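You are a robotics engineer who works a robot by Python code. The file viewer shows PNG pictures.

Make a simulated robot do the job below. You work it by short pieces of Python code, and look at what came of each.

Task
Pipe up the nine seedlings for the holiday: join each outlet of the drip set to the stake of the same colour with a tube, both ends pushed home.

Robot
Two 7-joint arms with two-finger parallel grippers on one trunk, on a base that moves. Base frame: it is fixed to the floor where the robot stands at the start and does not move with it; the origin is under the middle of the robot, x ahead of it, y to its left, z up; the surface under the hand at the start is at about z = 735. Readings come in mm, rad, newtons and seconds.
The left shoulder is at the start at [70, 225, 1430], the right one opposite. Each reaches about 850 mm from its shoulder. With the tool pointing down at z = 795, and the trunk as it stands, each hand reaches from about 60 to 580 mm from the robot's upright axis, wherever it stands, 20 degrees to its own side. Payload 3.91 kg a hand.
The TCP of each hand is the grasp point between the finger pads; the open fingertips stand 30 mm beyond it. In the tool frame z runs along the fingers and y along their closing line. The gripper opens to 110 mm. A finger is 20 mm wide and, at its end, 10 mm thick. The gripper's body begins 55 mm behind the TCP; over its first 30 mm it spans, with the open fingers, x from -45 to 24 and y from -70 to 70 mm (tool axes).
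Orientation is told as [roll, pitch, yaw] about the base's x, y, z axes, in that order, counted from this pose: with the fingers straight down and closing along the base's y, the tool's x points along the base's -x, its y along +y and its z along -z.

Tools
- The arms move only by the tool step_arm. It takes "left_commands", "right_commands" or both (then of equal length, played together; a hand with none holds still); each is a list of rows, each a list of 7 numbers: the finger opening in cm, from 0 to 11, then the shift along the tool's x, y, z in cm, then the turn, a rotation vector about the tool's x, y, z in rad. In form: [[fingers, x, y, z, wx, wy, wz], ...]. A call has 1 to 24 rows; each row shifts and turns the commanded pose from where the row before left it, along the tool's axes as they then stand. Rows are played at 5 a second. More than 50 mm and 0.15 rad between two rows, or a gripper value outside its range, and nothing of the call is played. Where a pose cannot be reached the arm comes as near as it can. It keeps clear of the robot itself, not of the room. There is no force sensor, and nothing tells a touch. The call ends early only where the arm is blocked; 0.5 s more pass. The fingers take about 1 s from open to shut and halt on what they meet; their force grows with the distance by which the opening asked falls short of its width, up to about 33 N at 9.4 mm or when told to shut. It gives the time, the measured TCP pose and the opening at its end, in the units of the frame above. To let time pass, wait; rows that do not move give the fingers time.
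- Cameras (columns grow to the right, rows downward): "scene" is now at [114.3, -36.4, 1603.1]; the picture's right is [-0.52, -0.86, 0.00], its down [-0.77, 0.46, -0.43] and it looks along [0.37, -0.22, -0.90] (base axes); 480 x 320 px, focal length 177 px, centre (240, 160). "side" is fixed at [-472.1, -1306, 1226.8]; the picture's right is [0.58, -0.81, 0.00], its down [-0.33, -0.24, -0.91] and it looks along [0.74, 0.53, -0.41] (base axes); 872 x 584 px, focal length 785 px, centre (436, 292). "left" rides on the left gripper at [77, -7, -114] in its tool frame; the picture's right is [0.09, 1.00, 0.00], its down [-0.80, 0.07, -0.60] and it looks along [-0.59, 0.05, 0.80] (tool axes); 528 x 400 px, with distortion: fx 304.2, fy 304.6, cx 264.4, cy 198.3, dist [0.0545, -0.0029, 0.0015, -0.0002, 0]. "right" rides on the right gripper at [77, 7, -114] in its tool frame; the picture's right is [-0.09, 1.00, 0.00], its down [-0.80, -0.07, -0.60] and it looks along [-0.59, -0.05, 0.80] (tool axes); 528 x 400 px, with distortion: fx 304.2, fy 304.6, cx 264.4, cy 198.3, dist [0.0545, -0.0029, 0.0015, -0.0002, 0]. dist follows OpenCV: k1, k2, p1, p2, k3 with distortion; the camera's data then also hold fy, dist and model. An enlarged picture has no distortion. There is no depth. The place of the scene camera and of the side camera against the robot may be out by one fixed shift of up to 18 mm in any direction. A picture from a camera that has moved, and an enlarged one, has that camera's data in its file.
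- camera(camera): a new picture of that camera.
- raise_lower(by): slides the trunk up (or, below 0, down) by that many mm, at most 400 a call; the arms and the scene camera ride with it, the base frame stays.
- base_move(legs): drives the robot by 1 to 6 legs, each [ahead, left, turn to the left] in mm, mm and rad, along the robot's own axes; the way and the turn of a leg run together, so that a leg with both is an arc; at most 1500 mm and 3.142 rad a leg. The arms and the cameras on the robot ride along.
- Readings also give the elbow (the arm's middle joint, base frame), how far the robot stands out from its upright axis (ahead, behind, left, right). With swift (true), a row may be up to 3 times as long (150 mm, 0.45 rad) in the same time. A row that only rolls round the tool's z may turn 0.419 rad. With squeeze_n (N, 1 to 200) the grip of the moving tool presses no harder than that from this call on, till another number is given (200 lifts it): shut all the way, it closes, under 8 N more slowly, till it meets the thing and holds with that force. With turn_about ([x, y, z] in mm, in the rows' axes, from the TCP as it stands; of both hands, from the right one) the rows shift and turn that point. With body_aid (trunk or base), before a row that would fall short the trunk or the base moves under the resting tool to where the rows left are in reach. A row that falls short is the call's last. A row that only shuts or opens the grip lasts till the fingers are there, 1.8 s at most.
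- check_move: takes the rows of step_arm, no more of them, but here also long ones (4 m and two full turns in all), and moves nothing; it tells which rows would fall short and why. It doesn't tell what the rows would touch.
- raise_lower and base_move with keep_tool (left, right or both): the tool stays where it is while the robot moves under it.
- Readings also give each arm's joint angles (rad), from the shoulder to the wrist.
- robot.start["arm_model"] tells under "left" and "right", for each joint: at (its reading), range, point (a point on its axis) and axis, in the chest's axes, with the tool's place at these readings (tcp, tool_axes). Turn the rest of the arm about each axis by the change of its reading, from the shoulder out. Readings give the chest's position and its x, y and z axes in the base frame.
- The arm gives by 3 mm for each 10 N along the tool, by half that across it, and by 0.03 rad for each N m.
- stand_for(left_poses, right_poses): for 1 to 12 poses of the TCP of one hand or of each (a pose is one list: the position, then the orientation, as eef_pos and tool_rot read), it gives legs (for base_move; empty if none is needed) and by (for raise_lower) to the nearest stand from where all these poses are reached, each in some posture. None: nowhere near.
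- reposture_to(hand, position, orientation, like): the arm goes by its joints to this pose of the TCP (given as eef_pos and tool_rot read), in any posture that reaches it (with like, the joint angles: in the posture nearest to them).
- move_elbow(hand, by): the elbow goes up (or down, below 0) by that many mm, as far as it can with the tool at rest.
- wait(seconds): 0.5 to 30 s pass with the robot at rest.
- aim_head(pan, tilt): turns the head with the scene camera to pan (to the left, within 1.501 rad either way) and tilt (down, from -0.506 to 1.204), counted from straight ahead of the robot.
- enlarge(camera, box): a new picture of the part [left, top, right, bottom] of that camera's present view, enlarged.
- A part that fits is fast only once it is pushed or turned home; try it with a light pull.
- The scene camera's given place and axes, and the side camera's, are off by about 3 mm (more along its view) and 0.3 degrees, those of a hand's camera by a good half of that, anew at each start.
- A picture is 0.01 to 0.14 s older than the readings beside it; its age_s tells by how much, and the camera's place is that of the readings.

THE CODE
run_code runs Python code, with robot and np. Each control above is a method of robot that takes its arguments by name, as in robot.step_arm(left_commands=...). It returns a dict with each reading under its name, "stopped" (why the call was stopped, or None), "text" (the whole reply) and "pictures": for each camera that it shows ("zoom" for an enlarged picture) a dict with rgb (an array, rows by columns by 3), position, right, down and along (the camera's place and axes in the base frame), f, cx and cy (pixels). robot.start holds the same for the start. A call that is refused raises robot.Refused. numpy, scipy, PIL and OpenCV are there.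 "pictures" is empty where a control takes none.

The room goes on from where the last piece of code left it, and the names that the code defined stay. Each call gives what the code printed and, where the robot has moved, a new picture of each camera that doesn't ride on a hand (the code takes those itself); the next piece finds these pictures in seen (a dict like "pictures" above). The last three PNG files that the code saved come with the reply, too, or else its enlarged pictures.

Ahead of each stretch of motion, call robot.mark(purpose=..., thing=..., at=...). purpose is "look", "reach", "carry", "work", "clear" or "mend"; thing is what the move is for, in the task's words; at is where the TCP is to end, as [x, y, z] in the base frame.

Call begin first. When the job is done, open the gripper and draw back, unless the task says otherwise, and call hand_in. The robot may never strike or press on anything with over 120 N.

Request:
begin()

```text
The code runs in /workdir/runs/start0.
clock: 0.0
left_eef_pos: [484.7, 129.7, 928.6]
left_tool_rot: [0.0, 0.002, 0.001]
left_gripper_width: 109.7
left_joint angles: [0.133, -0.03, -0.23, 1.45, 0.024, -1.585, 0.208]
left_elbow: [129.0, 210.8, 1136.6]
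right_eef_pos: [437.7, -264.2, 937.4]
right_tool_rot: [0.0, 0.001, 0.0]
right_gripper_width: 109.9
right_joint angles: [-0.044, 0.005, 0.066, 1.67, 0.169, -1.625, -0.236]
right_elbow: [75.7, -228.8, 1132.9]
trunk travel left (down, up): [-925.0, 15.0]
robot x, y, heading: [-0.5, -0.2, 0.001]
stands out: [528.0, 265.0, 281.0, 335.0]
chest position: [4.5, -0.3, 1430.1]
chest axes: [[1.0, 0.0, -0.0031], [0.0, 1.0, 0.0004], [0.0031, -0.0004, 1.0]]
head pan, tilt: [-0.541, 1.124]
at 0 s; pictures: scene, side
```

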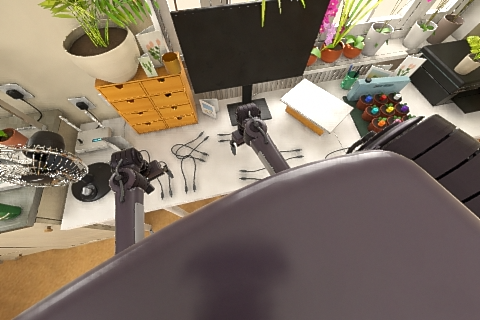

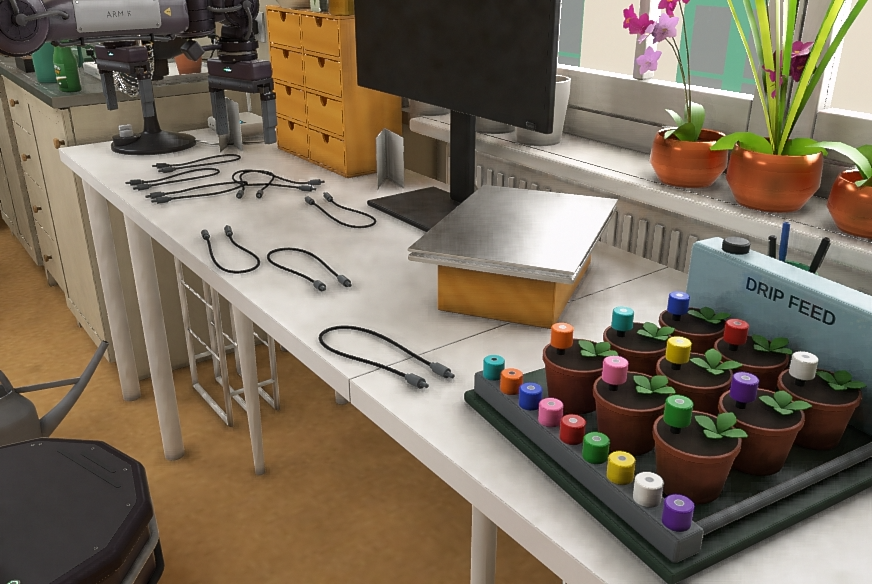

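```python
from PIL import Image
import json
print(robot.start.keys())
print(robot.start['arm_model'])
for k,v in robot.start['pictures'].items():
    print(k,{a:b for a,b in v.items() if a!='rgb'})
def save(p,name,scale=1):
    im=Image.fromarray(np.asarray(p['rgb']).astype(np.uint8))
    if scale!=1: im=im.resize((int(im.width*scale),int(im.height*scale)),Image.LANCZOS)
    im.save(name)
z=robot.enlarge(camera='side',box=[450,230,872,584])
Z1=z['pictures']['zoom'];save(Z1,'a.png');print({a:b for a,b in Z1.items() if a!='rgb'},Z1['rgb'].shape)
z=robot.enlarge(camera='side',box=[100,120,400,320])
Z2=z['pictures']['zoom'];save(Z2,'b.png')
z=robot.enlarge(camera='scene',box=[130,100,330,233])
Z3=z['pictures']['zoom'];save(Z3,'c.png')
```

```text
dict_keys(['stopped', 'text', 'clock', 'left_eef_pos', 'left_tool_rot', 'left_gripper_width', 'left_joint angles', 'left_elbow', 'right_eef_pos', 'right_tool_rot', 'right_gripper_width', 'right_joint angles', 'right_elbow', 'trunk travel left (down, up)', 'robot x, y, heading', 'stands out', 'chest position', 'chest axes', 'head pan, tilt', 'pictures', 'arm_model'])
{'left': {'at': [0.13247, -0.03037, -0.23003, 1.45037, 0.02426, -1.58406, 0.20769], 'range': [[-1.15192, 2.96706], [-0.40143, 2.56563], [-2.56563, 2.56563], [0.03491, 2.51327], [-1.46608, 1.46608], [-2.00713, 2.00713], [-3.00197, 3.00197]], 'point': [[65.6, 155.6, 0.3], [65.6, 225.6, 0.3], [77.8, 222.8, -88.8], [125.4, 211.8, -294.0], [403.1, 146.2, -308.8], [476.4, 130.7, -307.4], [476.7, 130.7, -362.4]], 'axis': [[0.0, -1.0, 0.0004], [0.9908, 0.0001, 0.1351], [-0.135, 0.0308, 0.9904], [-0.23, -0.9732, -0.0011], [-0.0182, 0.0032, 0.9998], [-0.2062, -0.9785, -0.0006], [-0.0052, 0.0005, 1.0]], 'slides': [False, False, False, False, False, False, False], 'tcp': [477.4, 130.6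, -497.4], 'tool_axes': [[-1.0, 0.0, -0.0052], [0.0001, 1.0, -0.0005], [0.0052, -0.0005, -1.0]]}, 'right': {'at': [-0.04451, 0.00611, 0.06685, 1.67011, 0.16912, -1.6249, -0.23544], 'range': [[-1.15192, 2.96706], [-0.40143, 2.56563], [-2.56563, 2.56563], [0.03491, 2.51327], [-1.46608, 1.46608], [-2.00713, 2.00713], [-3.00197, 3.00197]], 'point': [[65.6, -154.4, 0.5], [65.6, -224.4, 0.5], [61.9, -225.0, -89.4], [73.1, -227.7, -300.1], [358.2, -246.7, -303.4], [431.0, -264.2, -298.9], [431.3, -264.2, -353.9]], 'axis': [[0.0, -1.0, 0.0004], [-0.9991, 0.0, 0.0414], [-0.0414, -0.0065, -0.9991], [-0.0665, -0.9977, 0.0092], [0.0577, -0.0131, -0.9982], [-0.2332, -0.9724, -0.0008], [0.0052, -0.0005, -1.0]], 'slides': [False, False, False, False, False, False, False], 'tcp': [431.9, -264.2, -488.9], 'tool_axes': [[-1.0, 0.0, -0.0052], [0.0, 1.0, -0.0005], [0.0052, -0.0005, -1.0]]}}
scene {'position': array([ 114.3,  -36.4, 1603.1]), 'right': array([-0.5151, -0.8571,  0.0012]), 'down': array([-0.774 ,  0.4645, -0.4303]), 'along': array([ 0.3682, -0.2226, -0.9027]), 'f': 177.2, 'cx': 240.0, 'cy': 160.0, 'age_s': 0.112}
right {'position': array([ 363.1, -257.5, 1052.9]), 'right': array([ 8.88e-02,  9.96e-01, -2.00e-04]), 'down': array([ 0.8012, -0.0714,  0.5942]), 'along': array([ 0.5918, -0.0529, -0.8044]), 'f': 304.2, 'cx': 264.4, 'cy': 198.3, 'fy': 304.6, 'dist': array([ 0.0545, -0.0029,  0.0015, -0.0002,  0.    ]), 'model': 'radial', 'age_s': 0.132}
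left {'position': array([ 406.2,  123.5, 1044.7]), 'right': array([-0.088 ,  0.9961,  0.0013]), 'down': array([0.8021, 0.0702, 0.5931]), 'along': array([ 0.5907,  0.0533, -0.8052]), 'f': 304.2, 'cx': 264.4, 'cy': 198.3, 'fy': 304.6, 'dist': array([ 0.0545, -0.0029,  0.0015, -0.0002,  0.    ]), 'model': 'radial', 'age_s': 0.117}
side {'position': array([ -472.1, -1306. ,  1226.8]), 'right': array([ 0.5808, -0.814 ,  0.    ]), 'down': array([-0.3323, -0.2371, -0.9129]), 'along': array([ 0.7431,  0.5302, -0.4082]), 'f': 784.8, 'cx': 436.0, 'cy': 292.0, 'age_s': 0.133}
{'position': array([ -472.1, -1306. ,  1226.8]), 'right': array([ 0.5808, -0.814 ,  0.    ]), 'down': array([-0.3323, -0.2371, -0.9129]), 'along': array([ 0.7431,  0.5302, -0.4082]), 'f': 1294.7, 'cx': 152.7, 'cy': 102.3, 'age_s': 0.133} (584, 872, 3)
at 0 s; pictures: a.png, b.png, c.png
```

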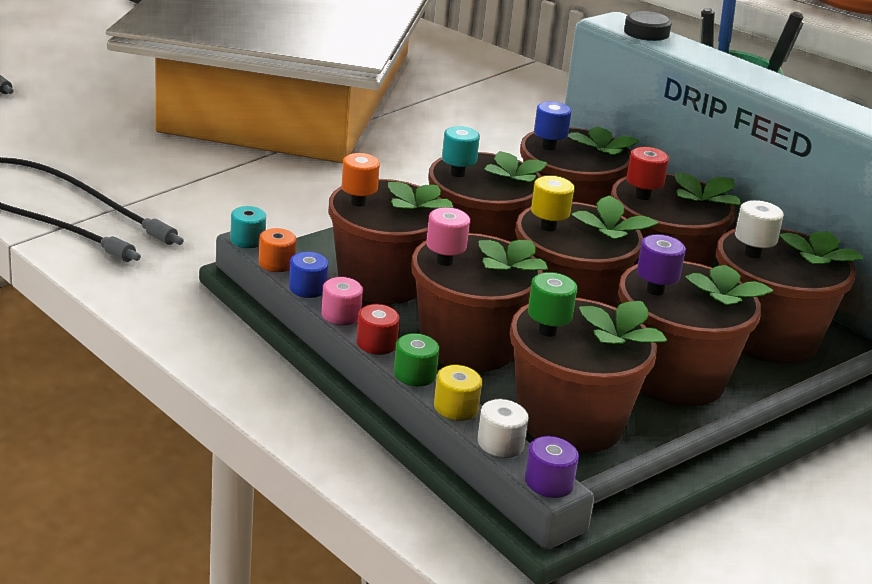

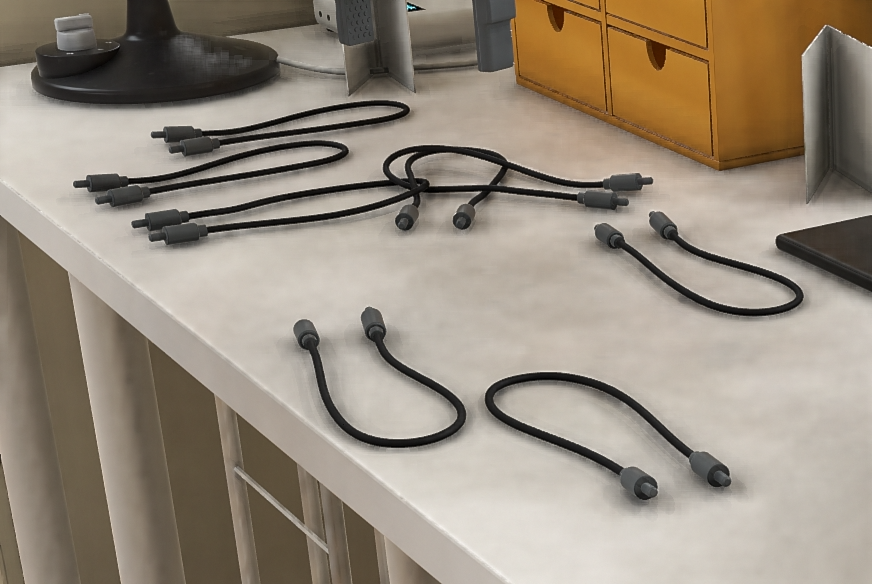

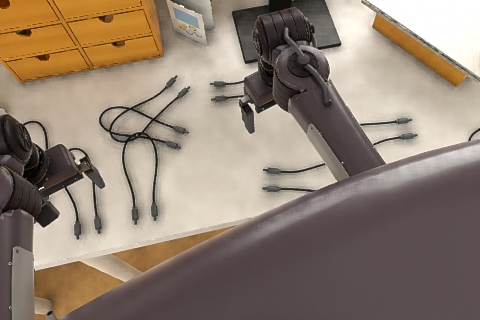

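```python
L0=robot.camera(camera='left')['pictures']['left'];R0=robot.camera(camera='right')['pictures']['right']
save(L0,'a.png',2);save(R0,'b.png',2)
S0=robot.camera(camera='scene')['pictures']['scene'];save(S0,'c.png',3)
```

```text
at 0 s; pictures: a.png, b.png, c.png
```

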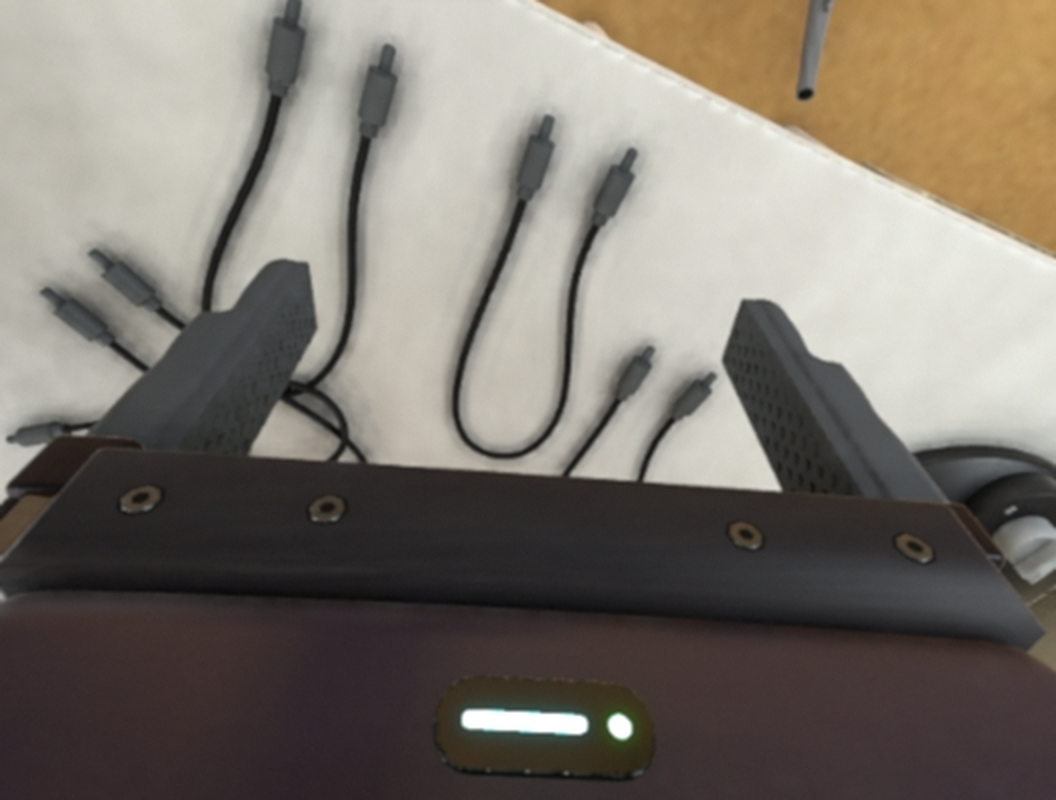

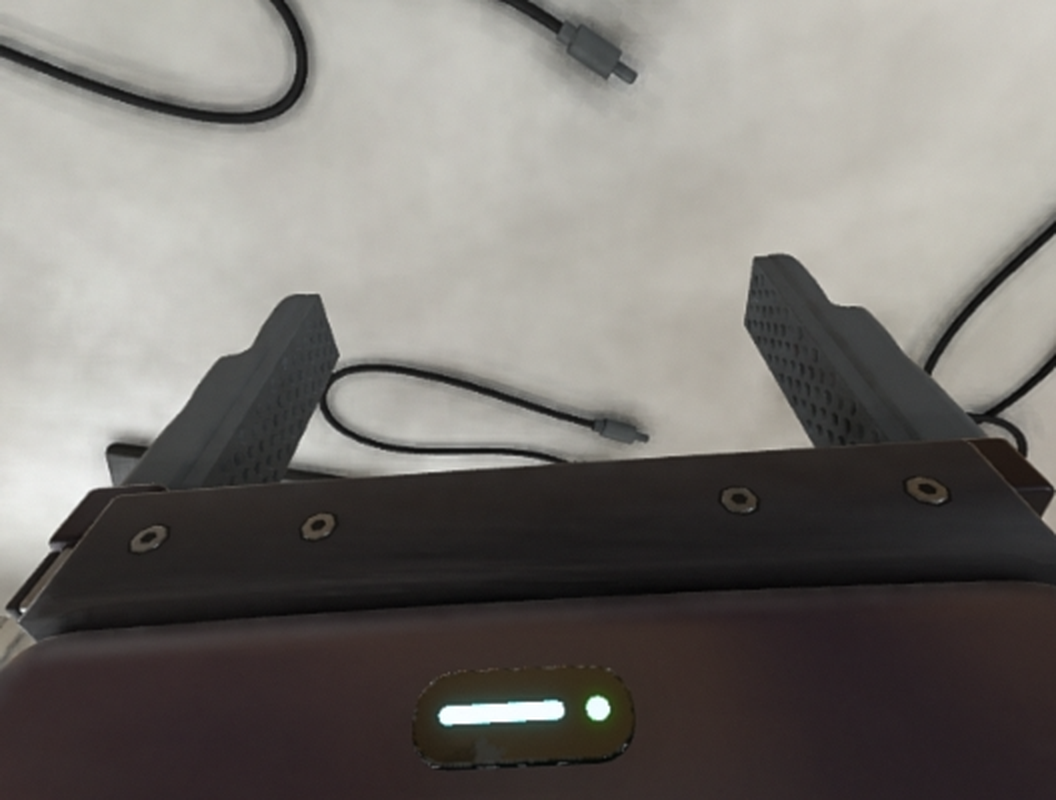

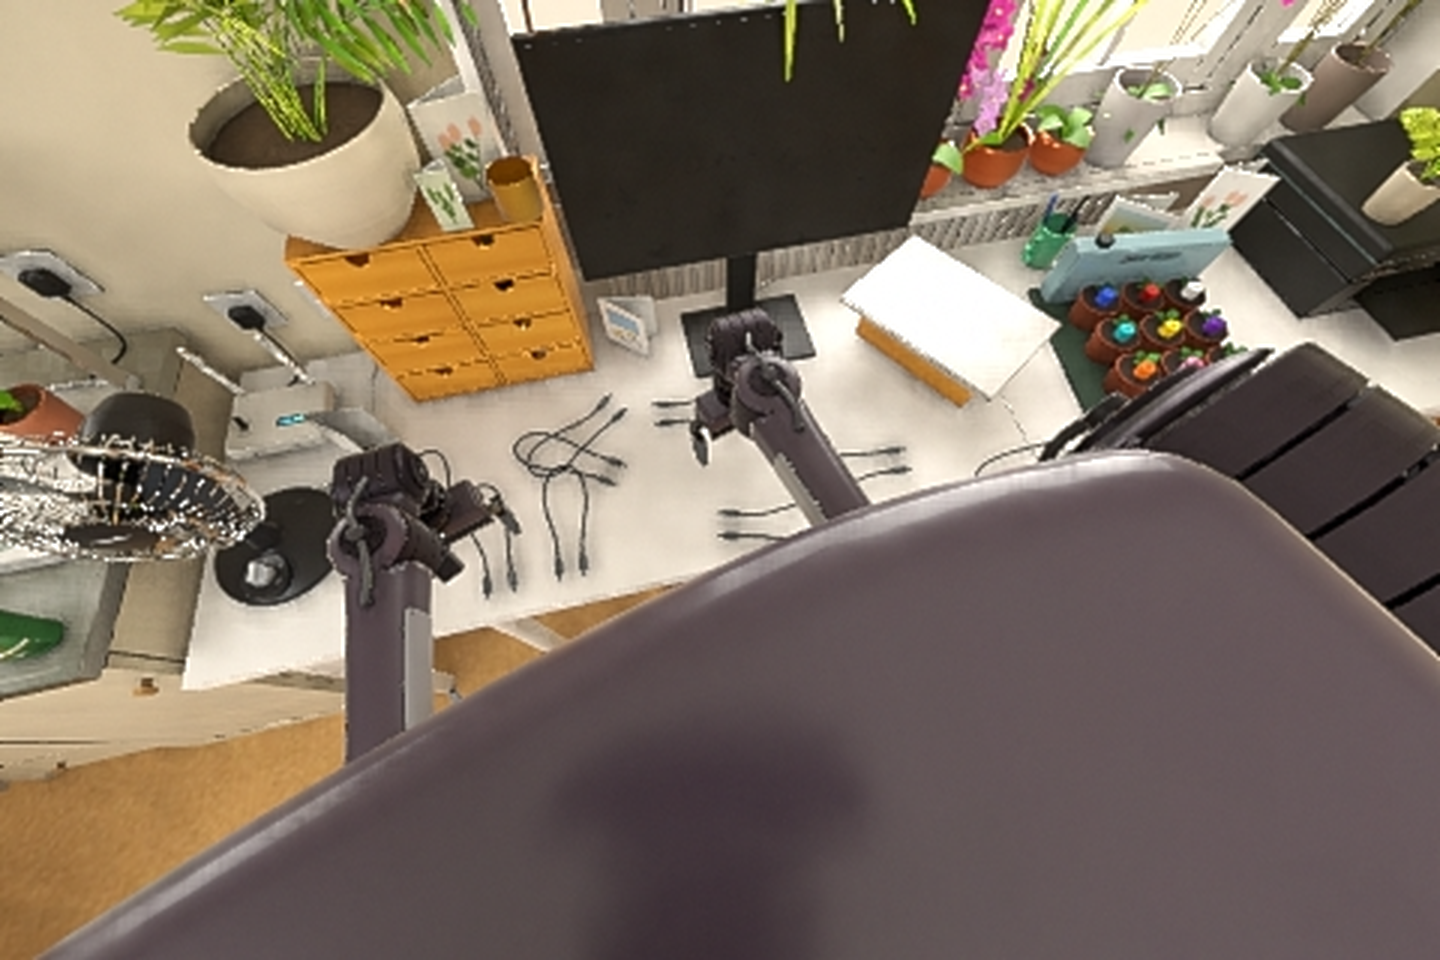

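```python
import cv2
from PIL import ImageDraw
from scipy.spatial.transform import Rotation as Rot
def proj(p,X):
    X=np.atleast_2d(np.asarray(X,float));d=X-p['position']
    x=d@p['right'];y=d@p['down'];z=d@p['along']
    x=x/z;y=y/z
    if p.get('dist') is not None:
        k1,k2,p1,p2,k3=p['dist'];r2=x*x+y*y;q=1+k1*r2+k2*r2*r2+k3*r2**3
        x,y=x*q+2*p1*x*y+p2*(r2+2*x*x),y*q+p1*(r2+2*y*y)+2*p2*x*y
    return np.stack([p['f']*x+p['cx'],p.get('fy',p['f'])*y+p['cy']],-1)
def ray(p,uv):
    x=(uv[0]-p['cx'])/p['f'];y=(uv[1]-p['cy'])/p.get('fy',p['f'])
    if p.get('dist') is not None:
        k1,k2,p1,p2,k3=p['dist'];x0,y0=x,y
        for i in range(15):
            r2=x*x+y*y;q=1+k1*r2+k2*r2*r2+k3*r2**3
            x,y=(x0-(2*p1*x*y+p2*(r2+2*x*x)))/q,(y0-(p1*(r2+2*y*y)+2*p2*x*y))/q
    d=x*np.array(p['right'])+y*np.array(p['down'])+np.array(p['along'])
    return d/np.linalg.norm(d)
def onz(p,uv,z):
    d=ray(p,uv);return p['position']+d*(z-p['position'][2])/d[2]
def tri(obs):
    A=np.zeros((3,3));b=np.zeros(3)
    for p,uv in obs:
        d=ray(p,uv);M=np.eye(3)-np.outer(d,d);A+=M;b+=M@p['position']
    X=np.linalg.solve(A,b)
    return X,[float(np.linalg.norm(np.cross(X-p['position'],ray(p,uv)))) for p,uv in obs]
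def topview(p,xr,yr,z,s=1.0,grid=50):
    # image up = +x, left = +y
    xs=np.arange(xr[1],xr[0],-1/s);ys=np.arange(yr[1],yr[0],-1/s)
    Y,X=np.meshgrid(ys,xs);P=np.stack([X,Y,np.full_like(X,z)],-1).reshape(-1,3)
    uv=proj(p,P).reshape(X.shape+(2,)).astype(np.float32)-0.5
    bad=((P-p['position'])@p['along']<1).reshape(X.shape);uv[bad]=-100
    im=cv2.remap(np.ascontiguousarray(p['rgb']).astype(np.uint8),uv[...,0],uv[...,1],cv2.INTER_CUBIC)
    im=Image.fromarray(im);d=ImageDraw.Draw(im,'RGBA')
    if grid:
        for x in range(int(np.ceil(xr[0]/grid))*grid,int(xr[1]),grid):
            d.line([(0,(xr[1]-x)*s),(im.width,(xr[1]-x)*s)],fill=(0,0,255,60));d.text((0,(xr[1]-x)*s),str(x),fill=(255,0,0))
        for y in range(int(np.ceil(yr[0]/grid))*grid,int(yr[1]),grid):
            d.line([((yr[1]-y)*s,0),((yr[1]-y)*s,im.height)],fill=(0,0,255,60));d.text(((yr[1]-y)*s,0),str(y),fill=(255,0,0))
    return im
SD0=robot.start['pictures']['side']
topview(SD0,(-200,900),(-1200,450),738,0.8,100).save('a.png')
topview(S0,(-200,900),(-1200,450),738,0.8,100).save('b.png')
topview(L0,(200,700),(-200,400),738,2,50).save('c.png')
```

```text
at 0 s; pictures: a.png, b.png, c.png
```

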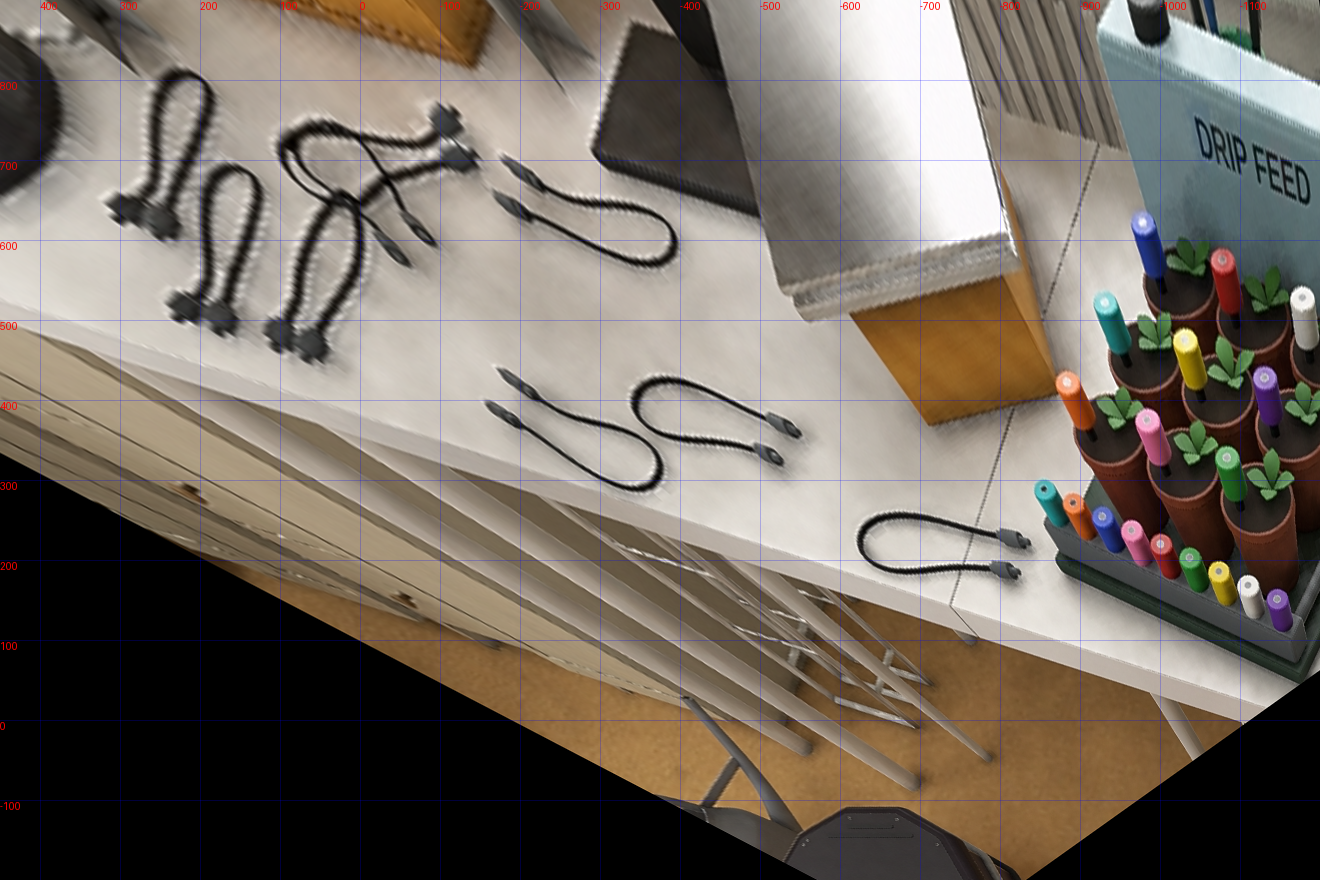

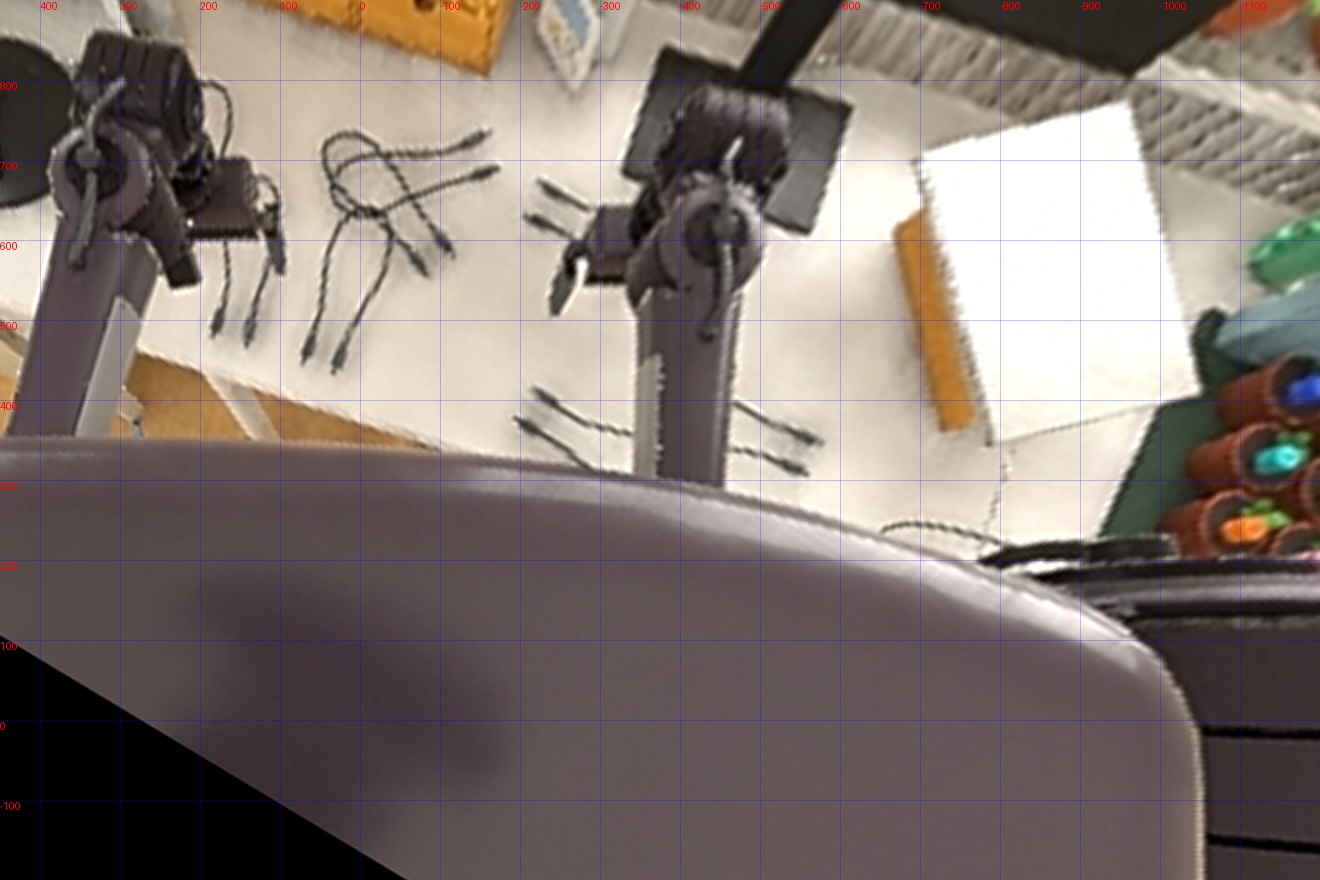

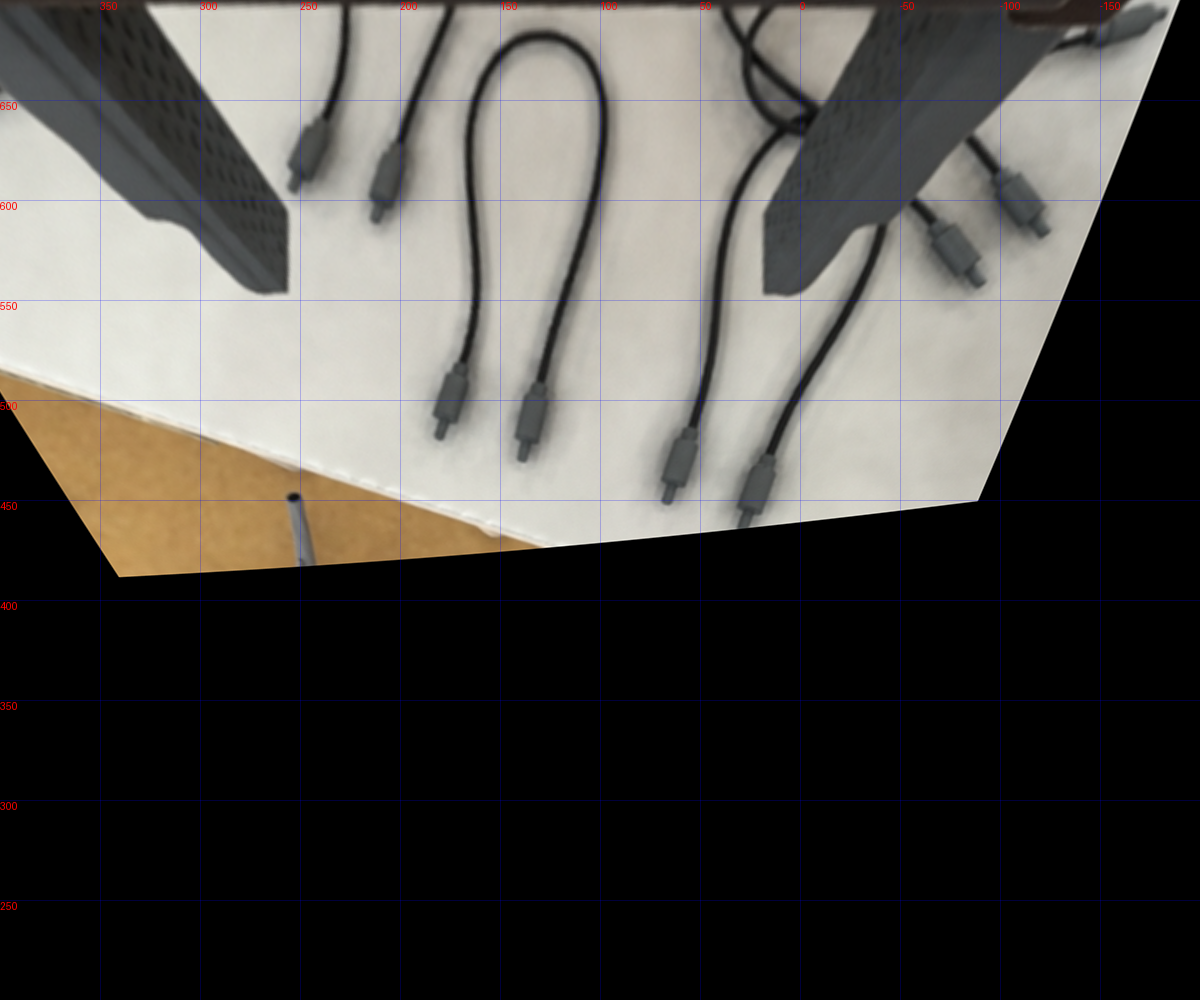

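```python
import time
def zoom(cam,box):
    return robot.enlarge(camera=cam,box=[int(round(b)) for b in box])['pictures']['zoom']
ZA=zoom('side',[570,425,715,540]);save(ZA,'a.png')
ZB=zoom('side',[370,335,515,430]);save(ZB,'b.png')
ZC=zoom('left',[225,45,357,145]);save(ZC,'c.png',2)
print(ZA['f'],ZB['f'],ZC['f'],ZC['rgb'].shape,{a:b for a,b in ZC.items() if a!='rgb'})
```

```text
3985.3 4719.5 1222.4 (399, 528, 3) {'position': array([ 406.2,  123.5, 1044.7]), 'right': array([-0.088 ,  0.9961,  0.0013]), 'down': array([0.8021, 0.0702, 0.5931]), 'along': array([ 0.5907,  0.0533, -0.8052]), 'f': 1222.4, 'cx': 158.1, 'cy': 610.1, 'age_s': 0.117}
at 0 s; pictures: a.png, b.png, c.png
```

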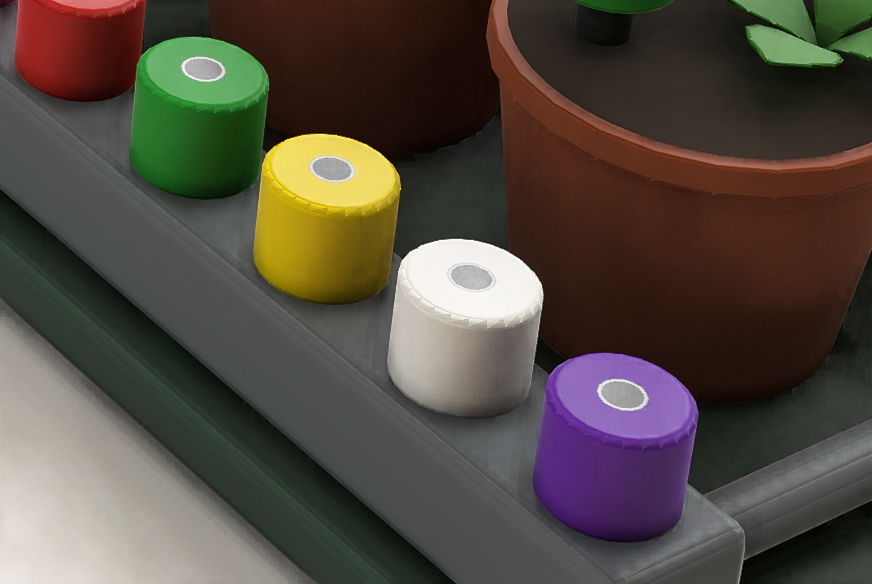

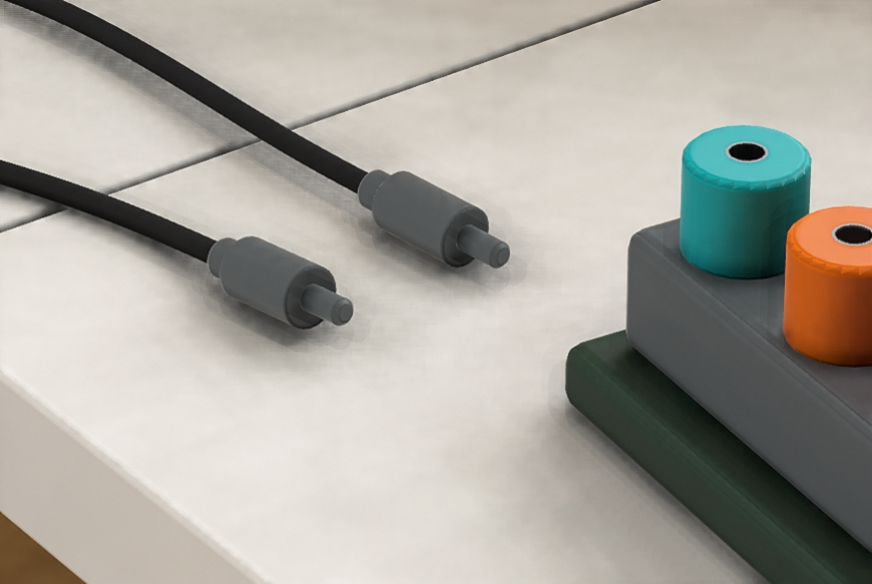

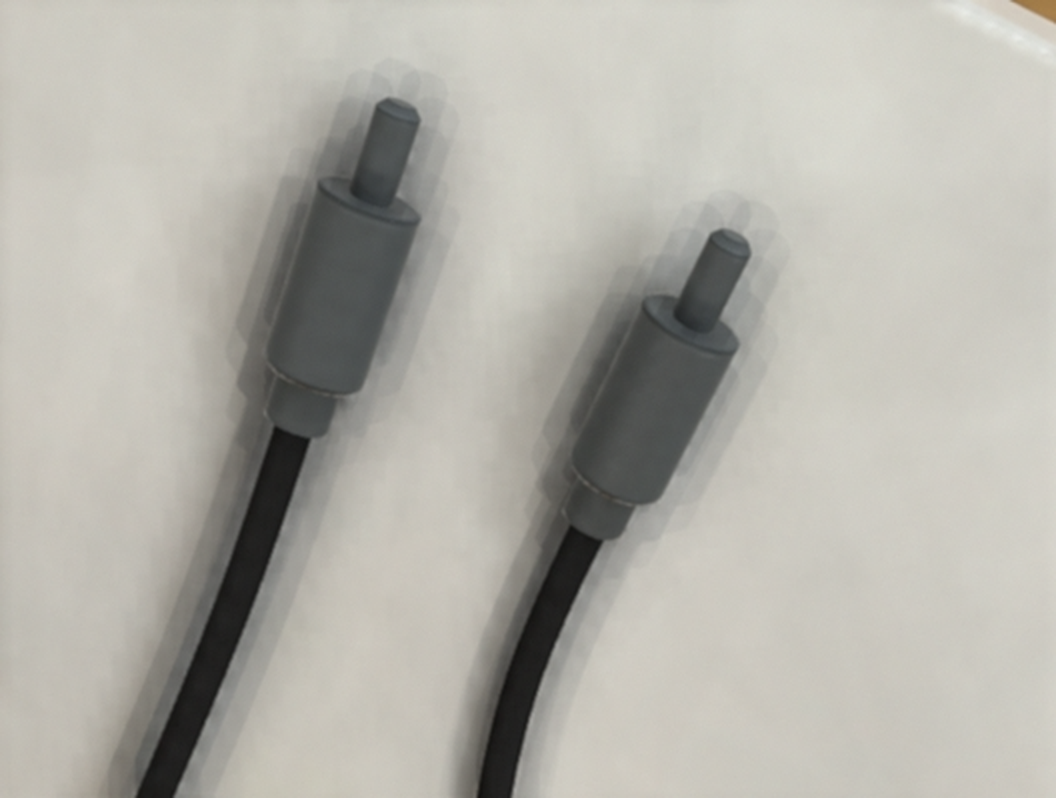

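```python
topview(SD0,(-700,1500),(-1300,1100),0,0.45,200).save('a.png')
ZD=zoom('side',[195,150,340,225]);save(ZD,'b.png',1.5)
ZE=zoom('scene',[155,120,235,200]);save(ZE,'c.png',3);print(ZE['rgb'].shape)
```

```text
(320, 480, 3)
at 0 s; pictures: a.png, b.png, c.png
```

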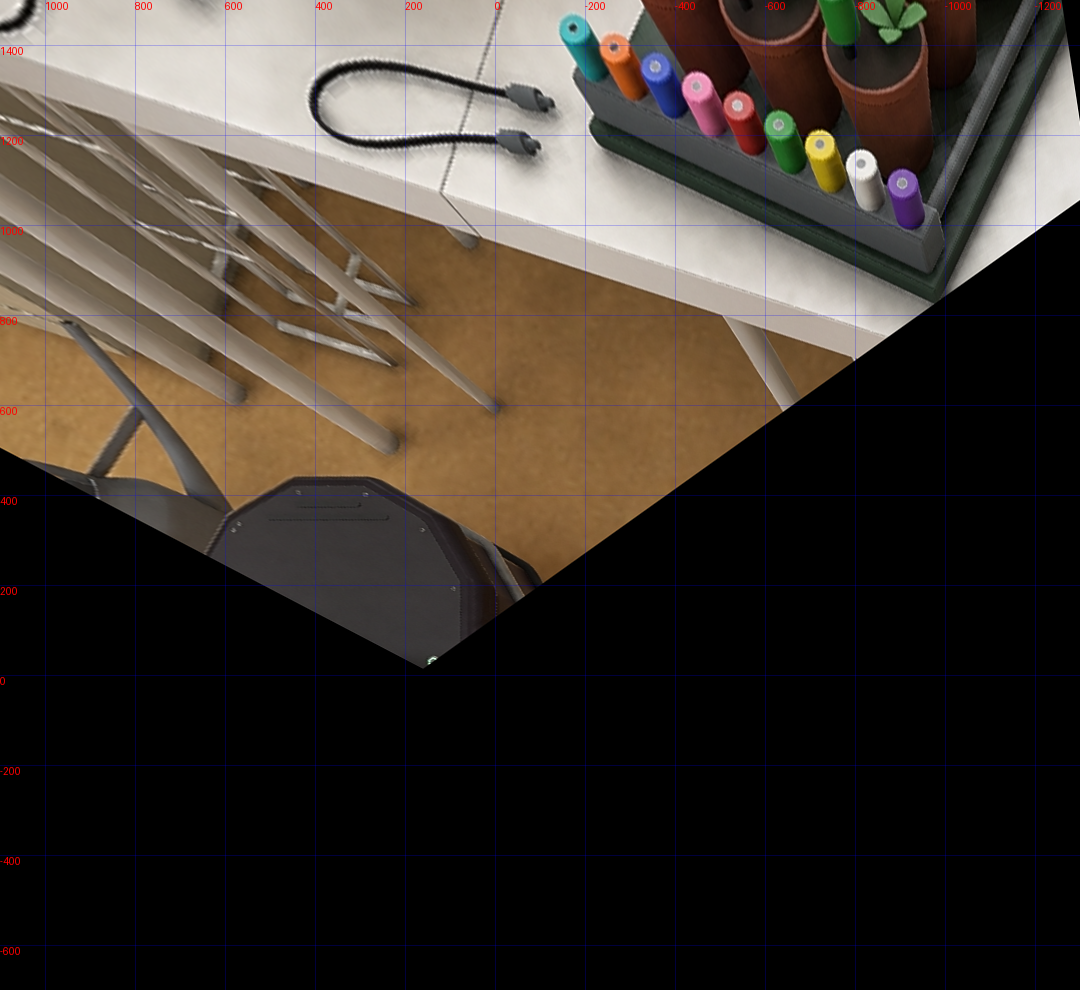

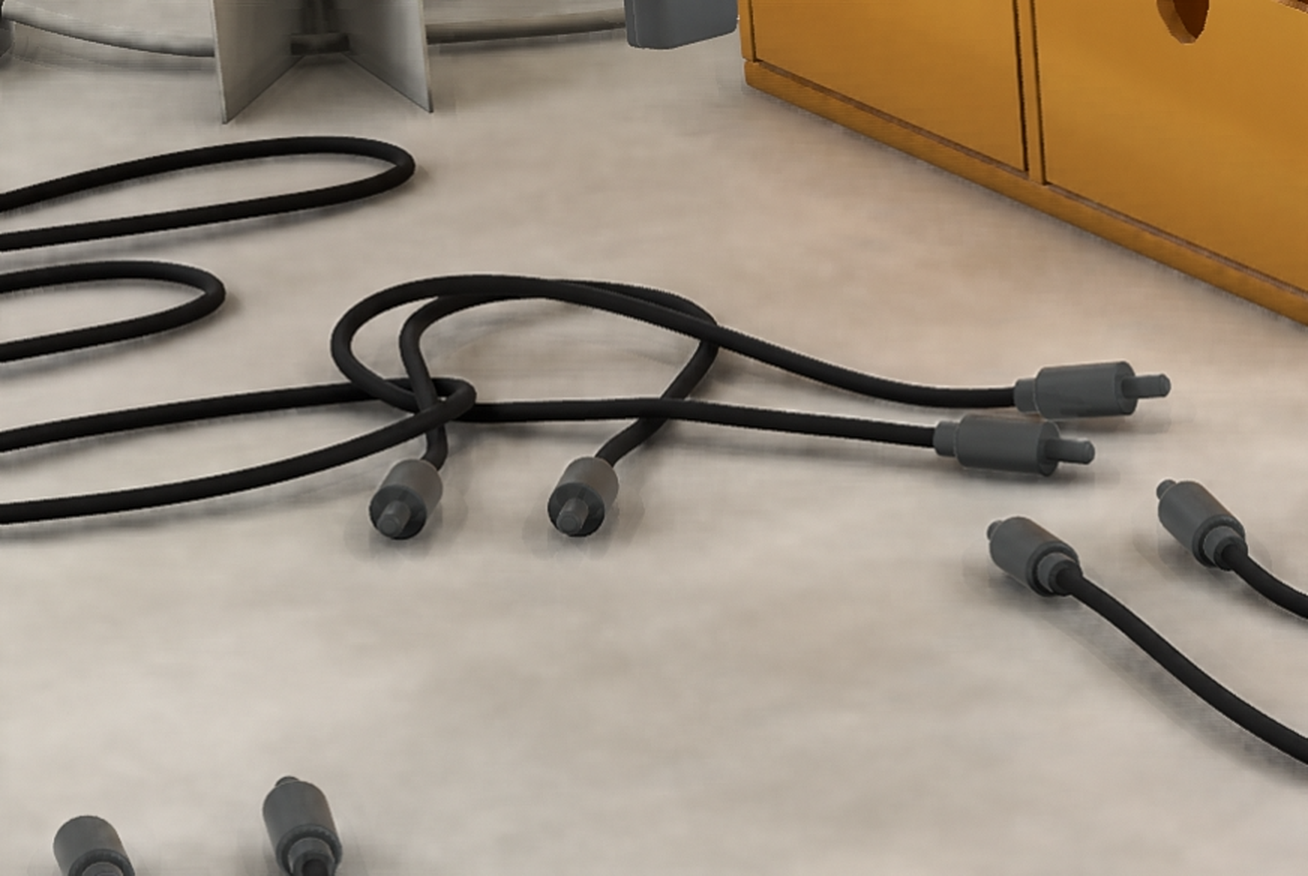

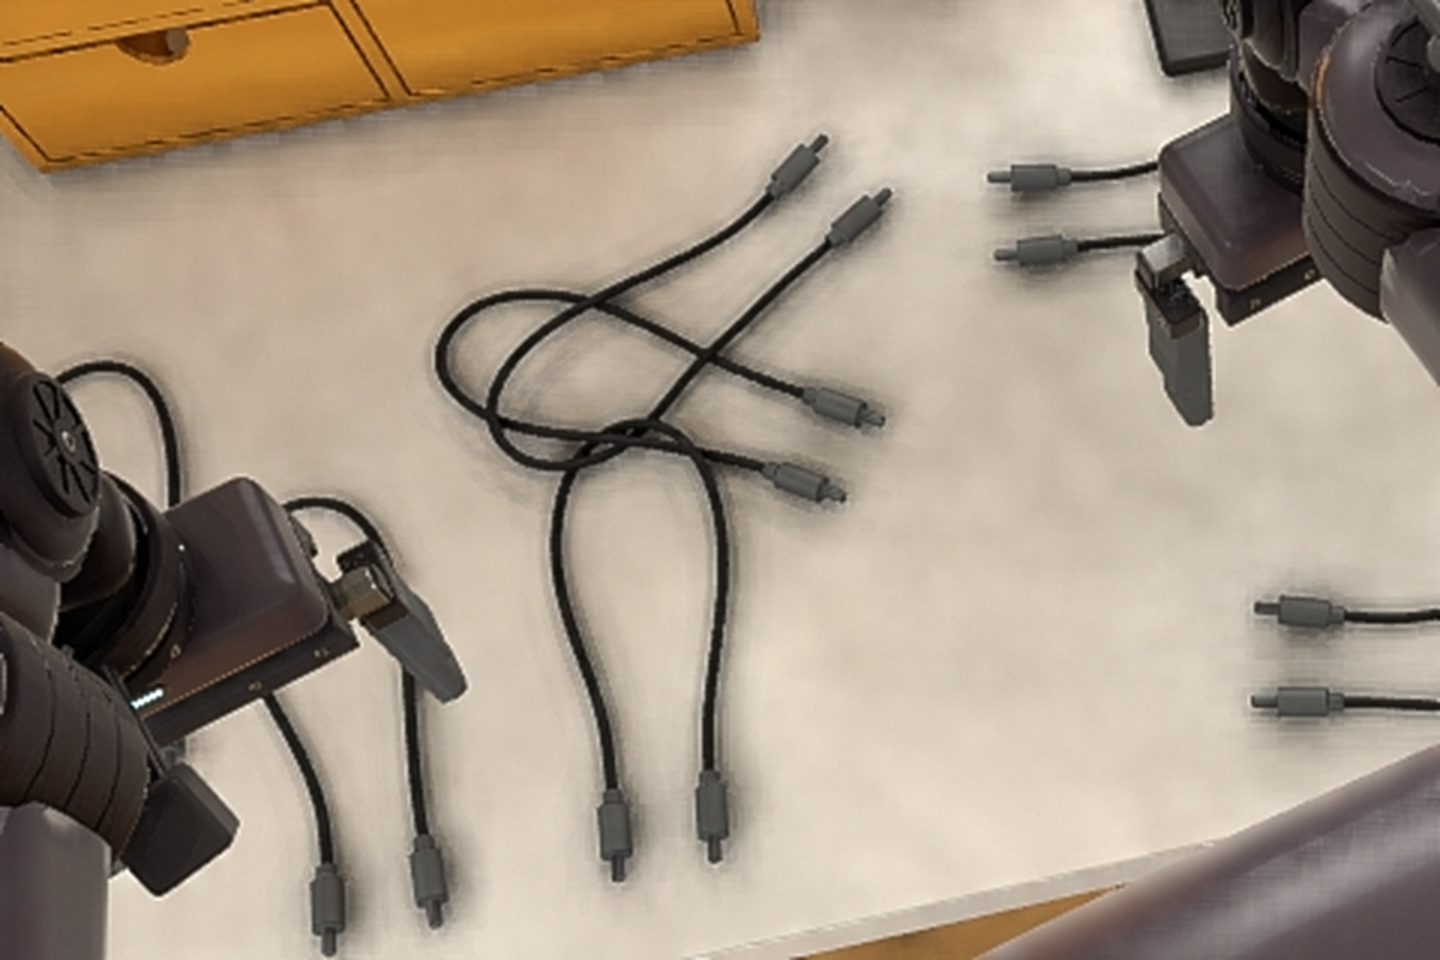

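```python
from scipy.optimize import least_squares
obs={}
def ad(n,cam,p,uv,s=1): obs.setdefault(n,[]).append((cam,p,np.array(uv,float)/s))
for n,uv in dict(T2l=(329,953),T2r=(434,925),T3l=(618,880),T3r=(714,862),T4a=(843,497),T4b=(883,421),T5f=(824,137),T5n=(888,192),T6f=(988,177),T6n=(994,256),T7f=(1255,608),T7n=(1252,701)).items(): ad(n,'scene',ZE,uv,3)
for n,uv in dict(T4a=(391,520),T4b=(570,519),T5f=(1168,385),T5n=(1090,452),T6f=(1165,488),T6n=(995,529),T7f=(287,781)).items(): ad(n,'side',ZD,uv,1.5)
for n,uv in dict(T1l=(152,135),T1r=(170,149),T2l=(74,184),T2r=(96,199),T3l=(133,224),T3r=(150,237)).items(): ad(n,'side',Z2,uv)
for n,uv in dict(T2r=(399,102),T2l=(731,235)).items(): ad(n,'left',ZC,uv,2)
for n,uv in dict(T3l=(389,46),T4a=(95,253),T4b=(44,291),T5n=(8,440),T1r=(650,348),T1l=(712,374)).items(): ad(n,'left',L0,uv,2)
for n,uv in dict(T7f=(635,78),T6n=(648,438)).items(): ad(n,'right',R0,uv,2)
def adj(p,dp,dr):
    q=dict(p);R=Rot.from_rotvec(dr).as_matrix();q['position']=p['position']+dp
    for k in('right','down','along'): q[k]=R@p[k]
    return q
names=list(obs);cams=['scene','side','left','right']
def res(x):
    r=[];C=x[:24].reshape(4,6);P=x[24:-1].reshape(-1,3)
    for i,n in enumerate(names):
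        for cam,p,uv in obs[n]:
            c=C[cams.index(cam)];q=adj(p,c[:3],c[3:]/1000);dist=(P[i]-q['position'])@q['along']
            r+=list((proj(q,P[i])[0]-uv)*dist/p['f']/0.7)
        r.append((P[i,2]-x[-1])/1.0)
    for j,(sp,sr) in enumerate([(12,4),(12,4),(1.2,2),(1.2,2)]): r+=list(C[j,:3]/sp)+list(C[j,3:]/sr)
    r.append((x[-1]-741)/4)
    return np.array(r)
x0=np.r_[np.zeros(24),np.concatenate([onz(obs[n][0][1],obs[n][0][2],741) for n in names]),741]
s=least_squares(res,x0);np.set_printoptions(precision=2,suppress=True,linewidth=160)
print(s.cost,s.x[-1]);print(s.x[:24].reshape(4,6))
TIP={n:s.x[24+3*i:27+3*i] for i,n in enumerate(names)}
for n in names: print(n,TIP[n])
CAL={c:s.x[6*i:6*i+6].copy() for i,c in enumerate(cams)}
```

```text
16.580825207969493 743.4600772461222
[[ 5.06 -1.91 -7.55 -0.61 -0.95  0.32]
 [ 2.72 -1.21 -8.12 -0.25 -0.42 -3.97]
 [ 0.32  0.24  0.01  0.27  0.35  1.23]
 [-0.4  -0.21 -0.07 -0.19  0.34 -0.09]]
T2l [479.06 179.61 744.58]
T2r [468.56 139.27 743.27]
T3l [448.01  68.08 742.63]
T3r [434.93  31.43 742.87]
T4a [556.81 -86.29 742.29]
T4b [ 581.26 -118.64  742.44]
T5f [ 731.96 -162.94  744.72]
T5n [ 689.54 -176.73  742.47]
T6f [ 670.53 -219.38  744.76]
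T6n [ 631.91 -202.27  742.57]
T7f [ 416.1  -214.78  745.19]
T7n [ 380.95 -192.69  743.46]
T1l [600.1  251.19 744.33]
T1r [586.36 211.   743.01]
at 0 s; pictures: none, as the robot has not moved
```

```python
def fix(p,cam): return adj(p,CAL[cam][:3],CAL[cam][3:]/1000)
ZF=zoom('scene',[330,60,430,140]);save(ZF,'a.png',3)
ZG=zoom('side',[540,280,830,474]);save(ZG,'b.png',1.5)
ZH=zoom('side',[455,340,715,540]);save(ZH,'c.png',1.5)
```

```text
at 0 s; pictures: a.png, b.png, c.png
```

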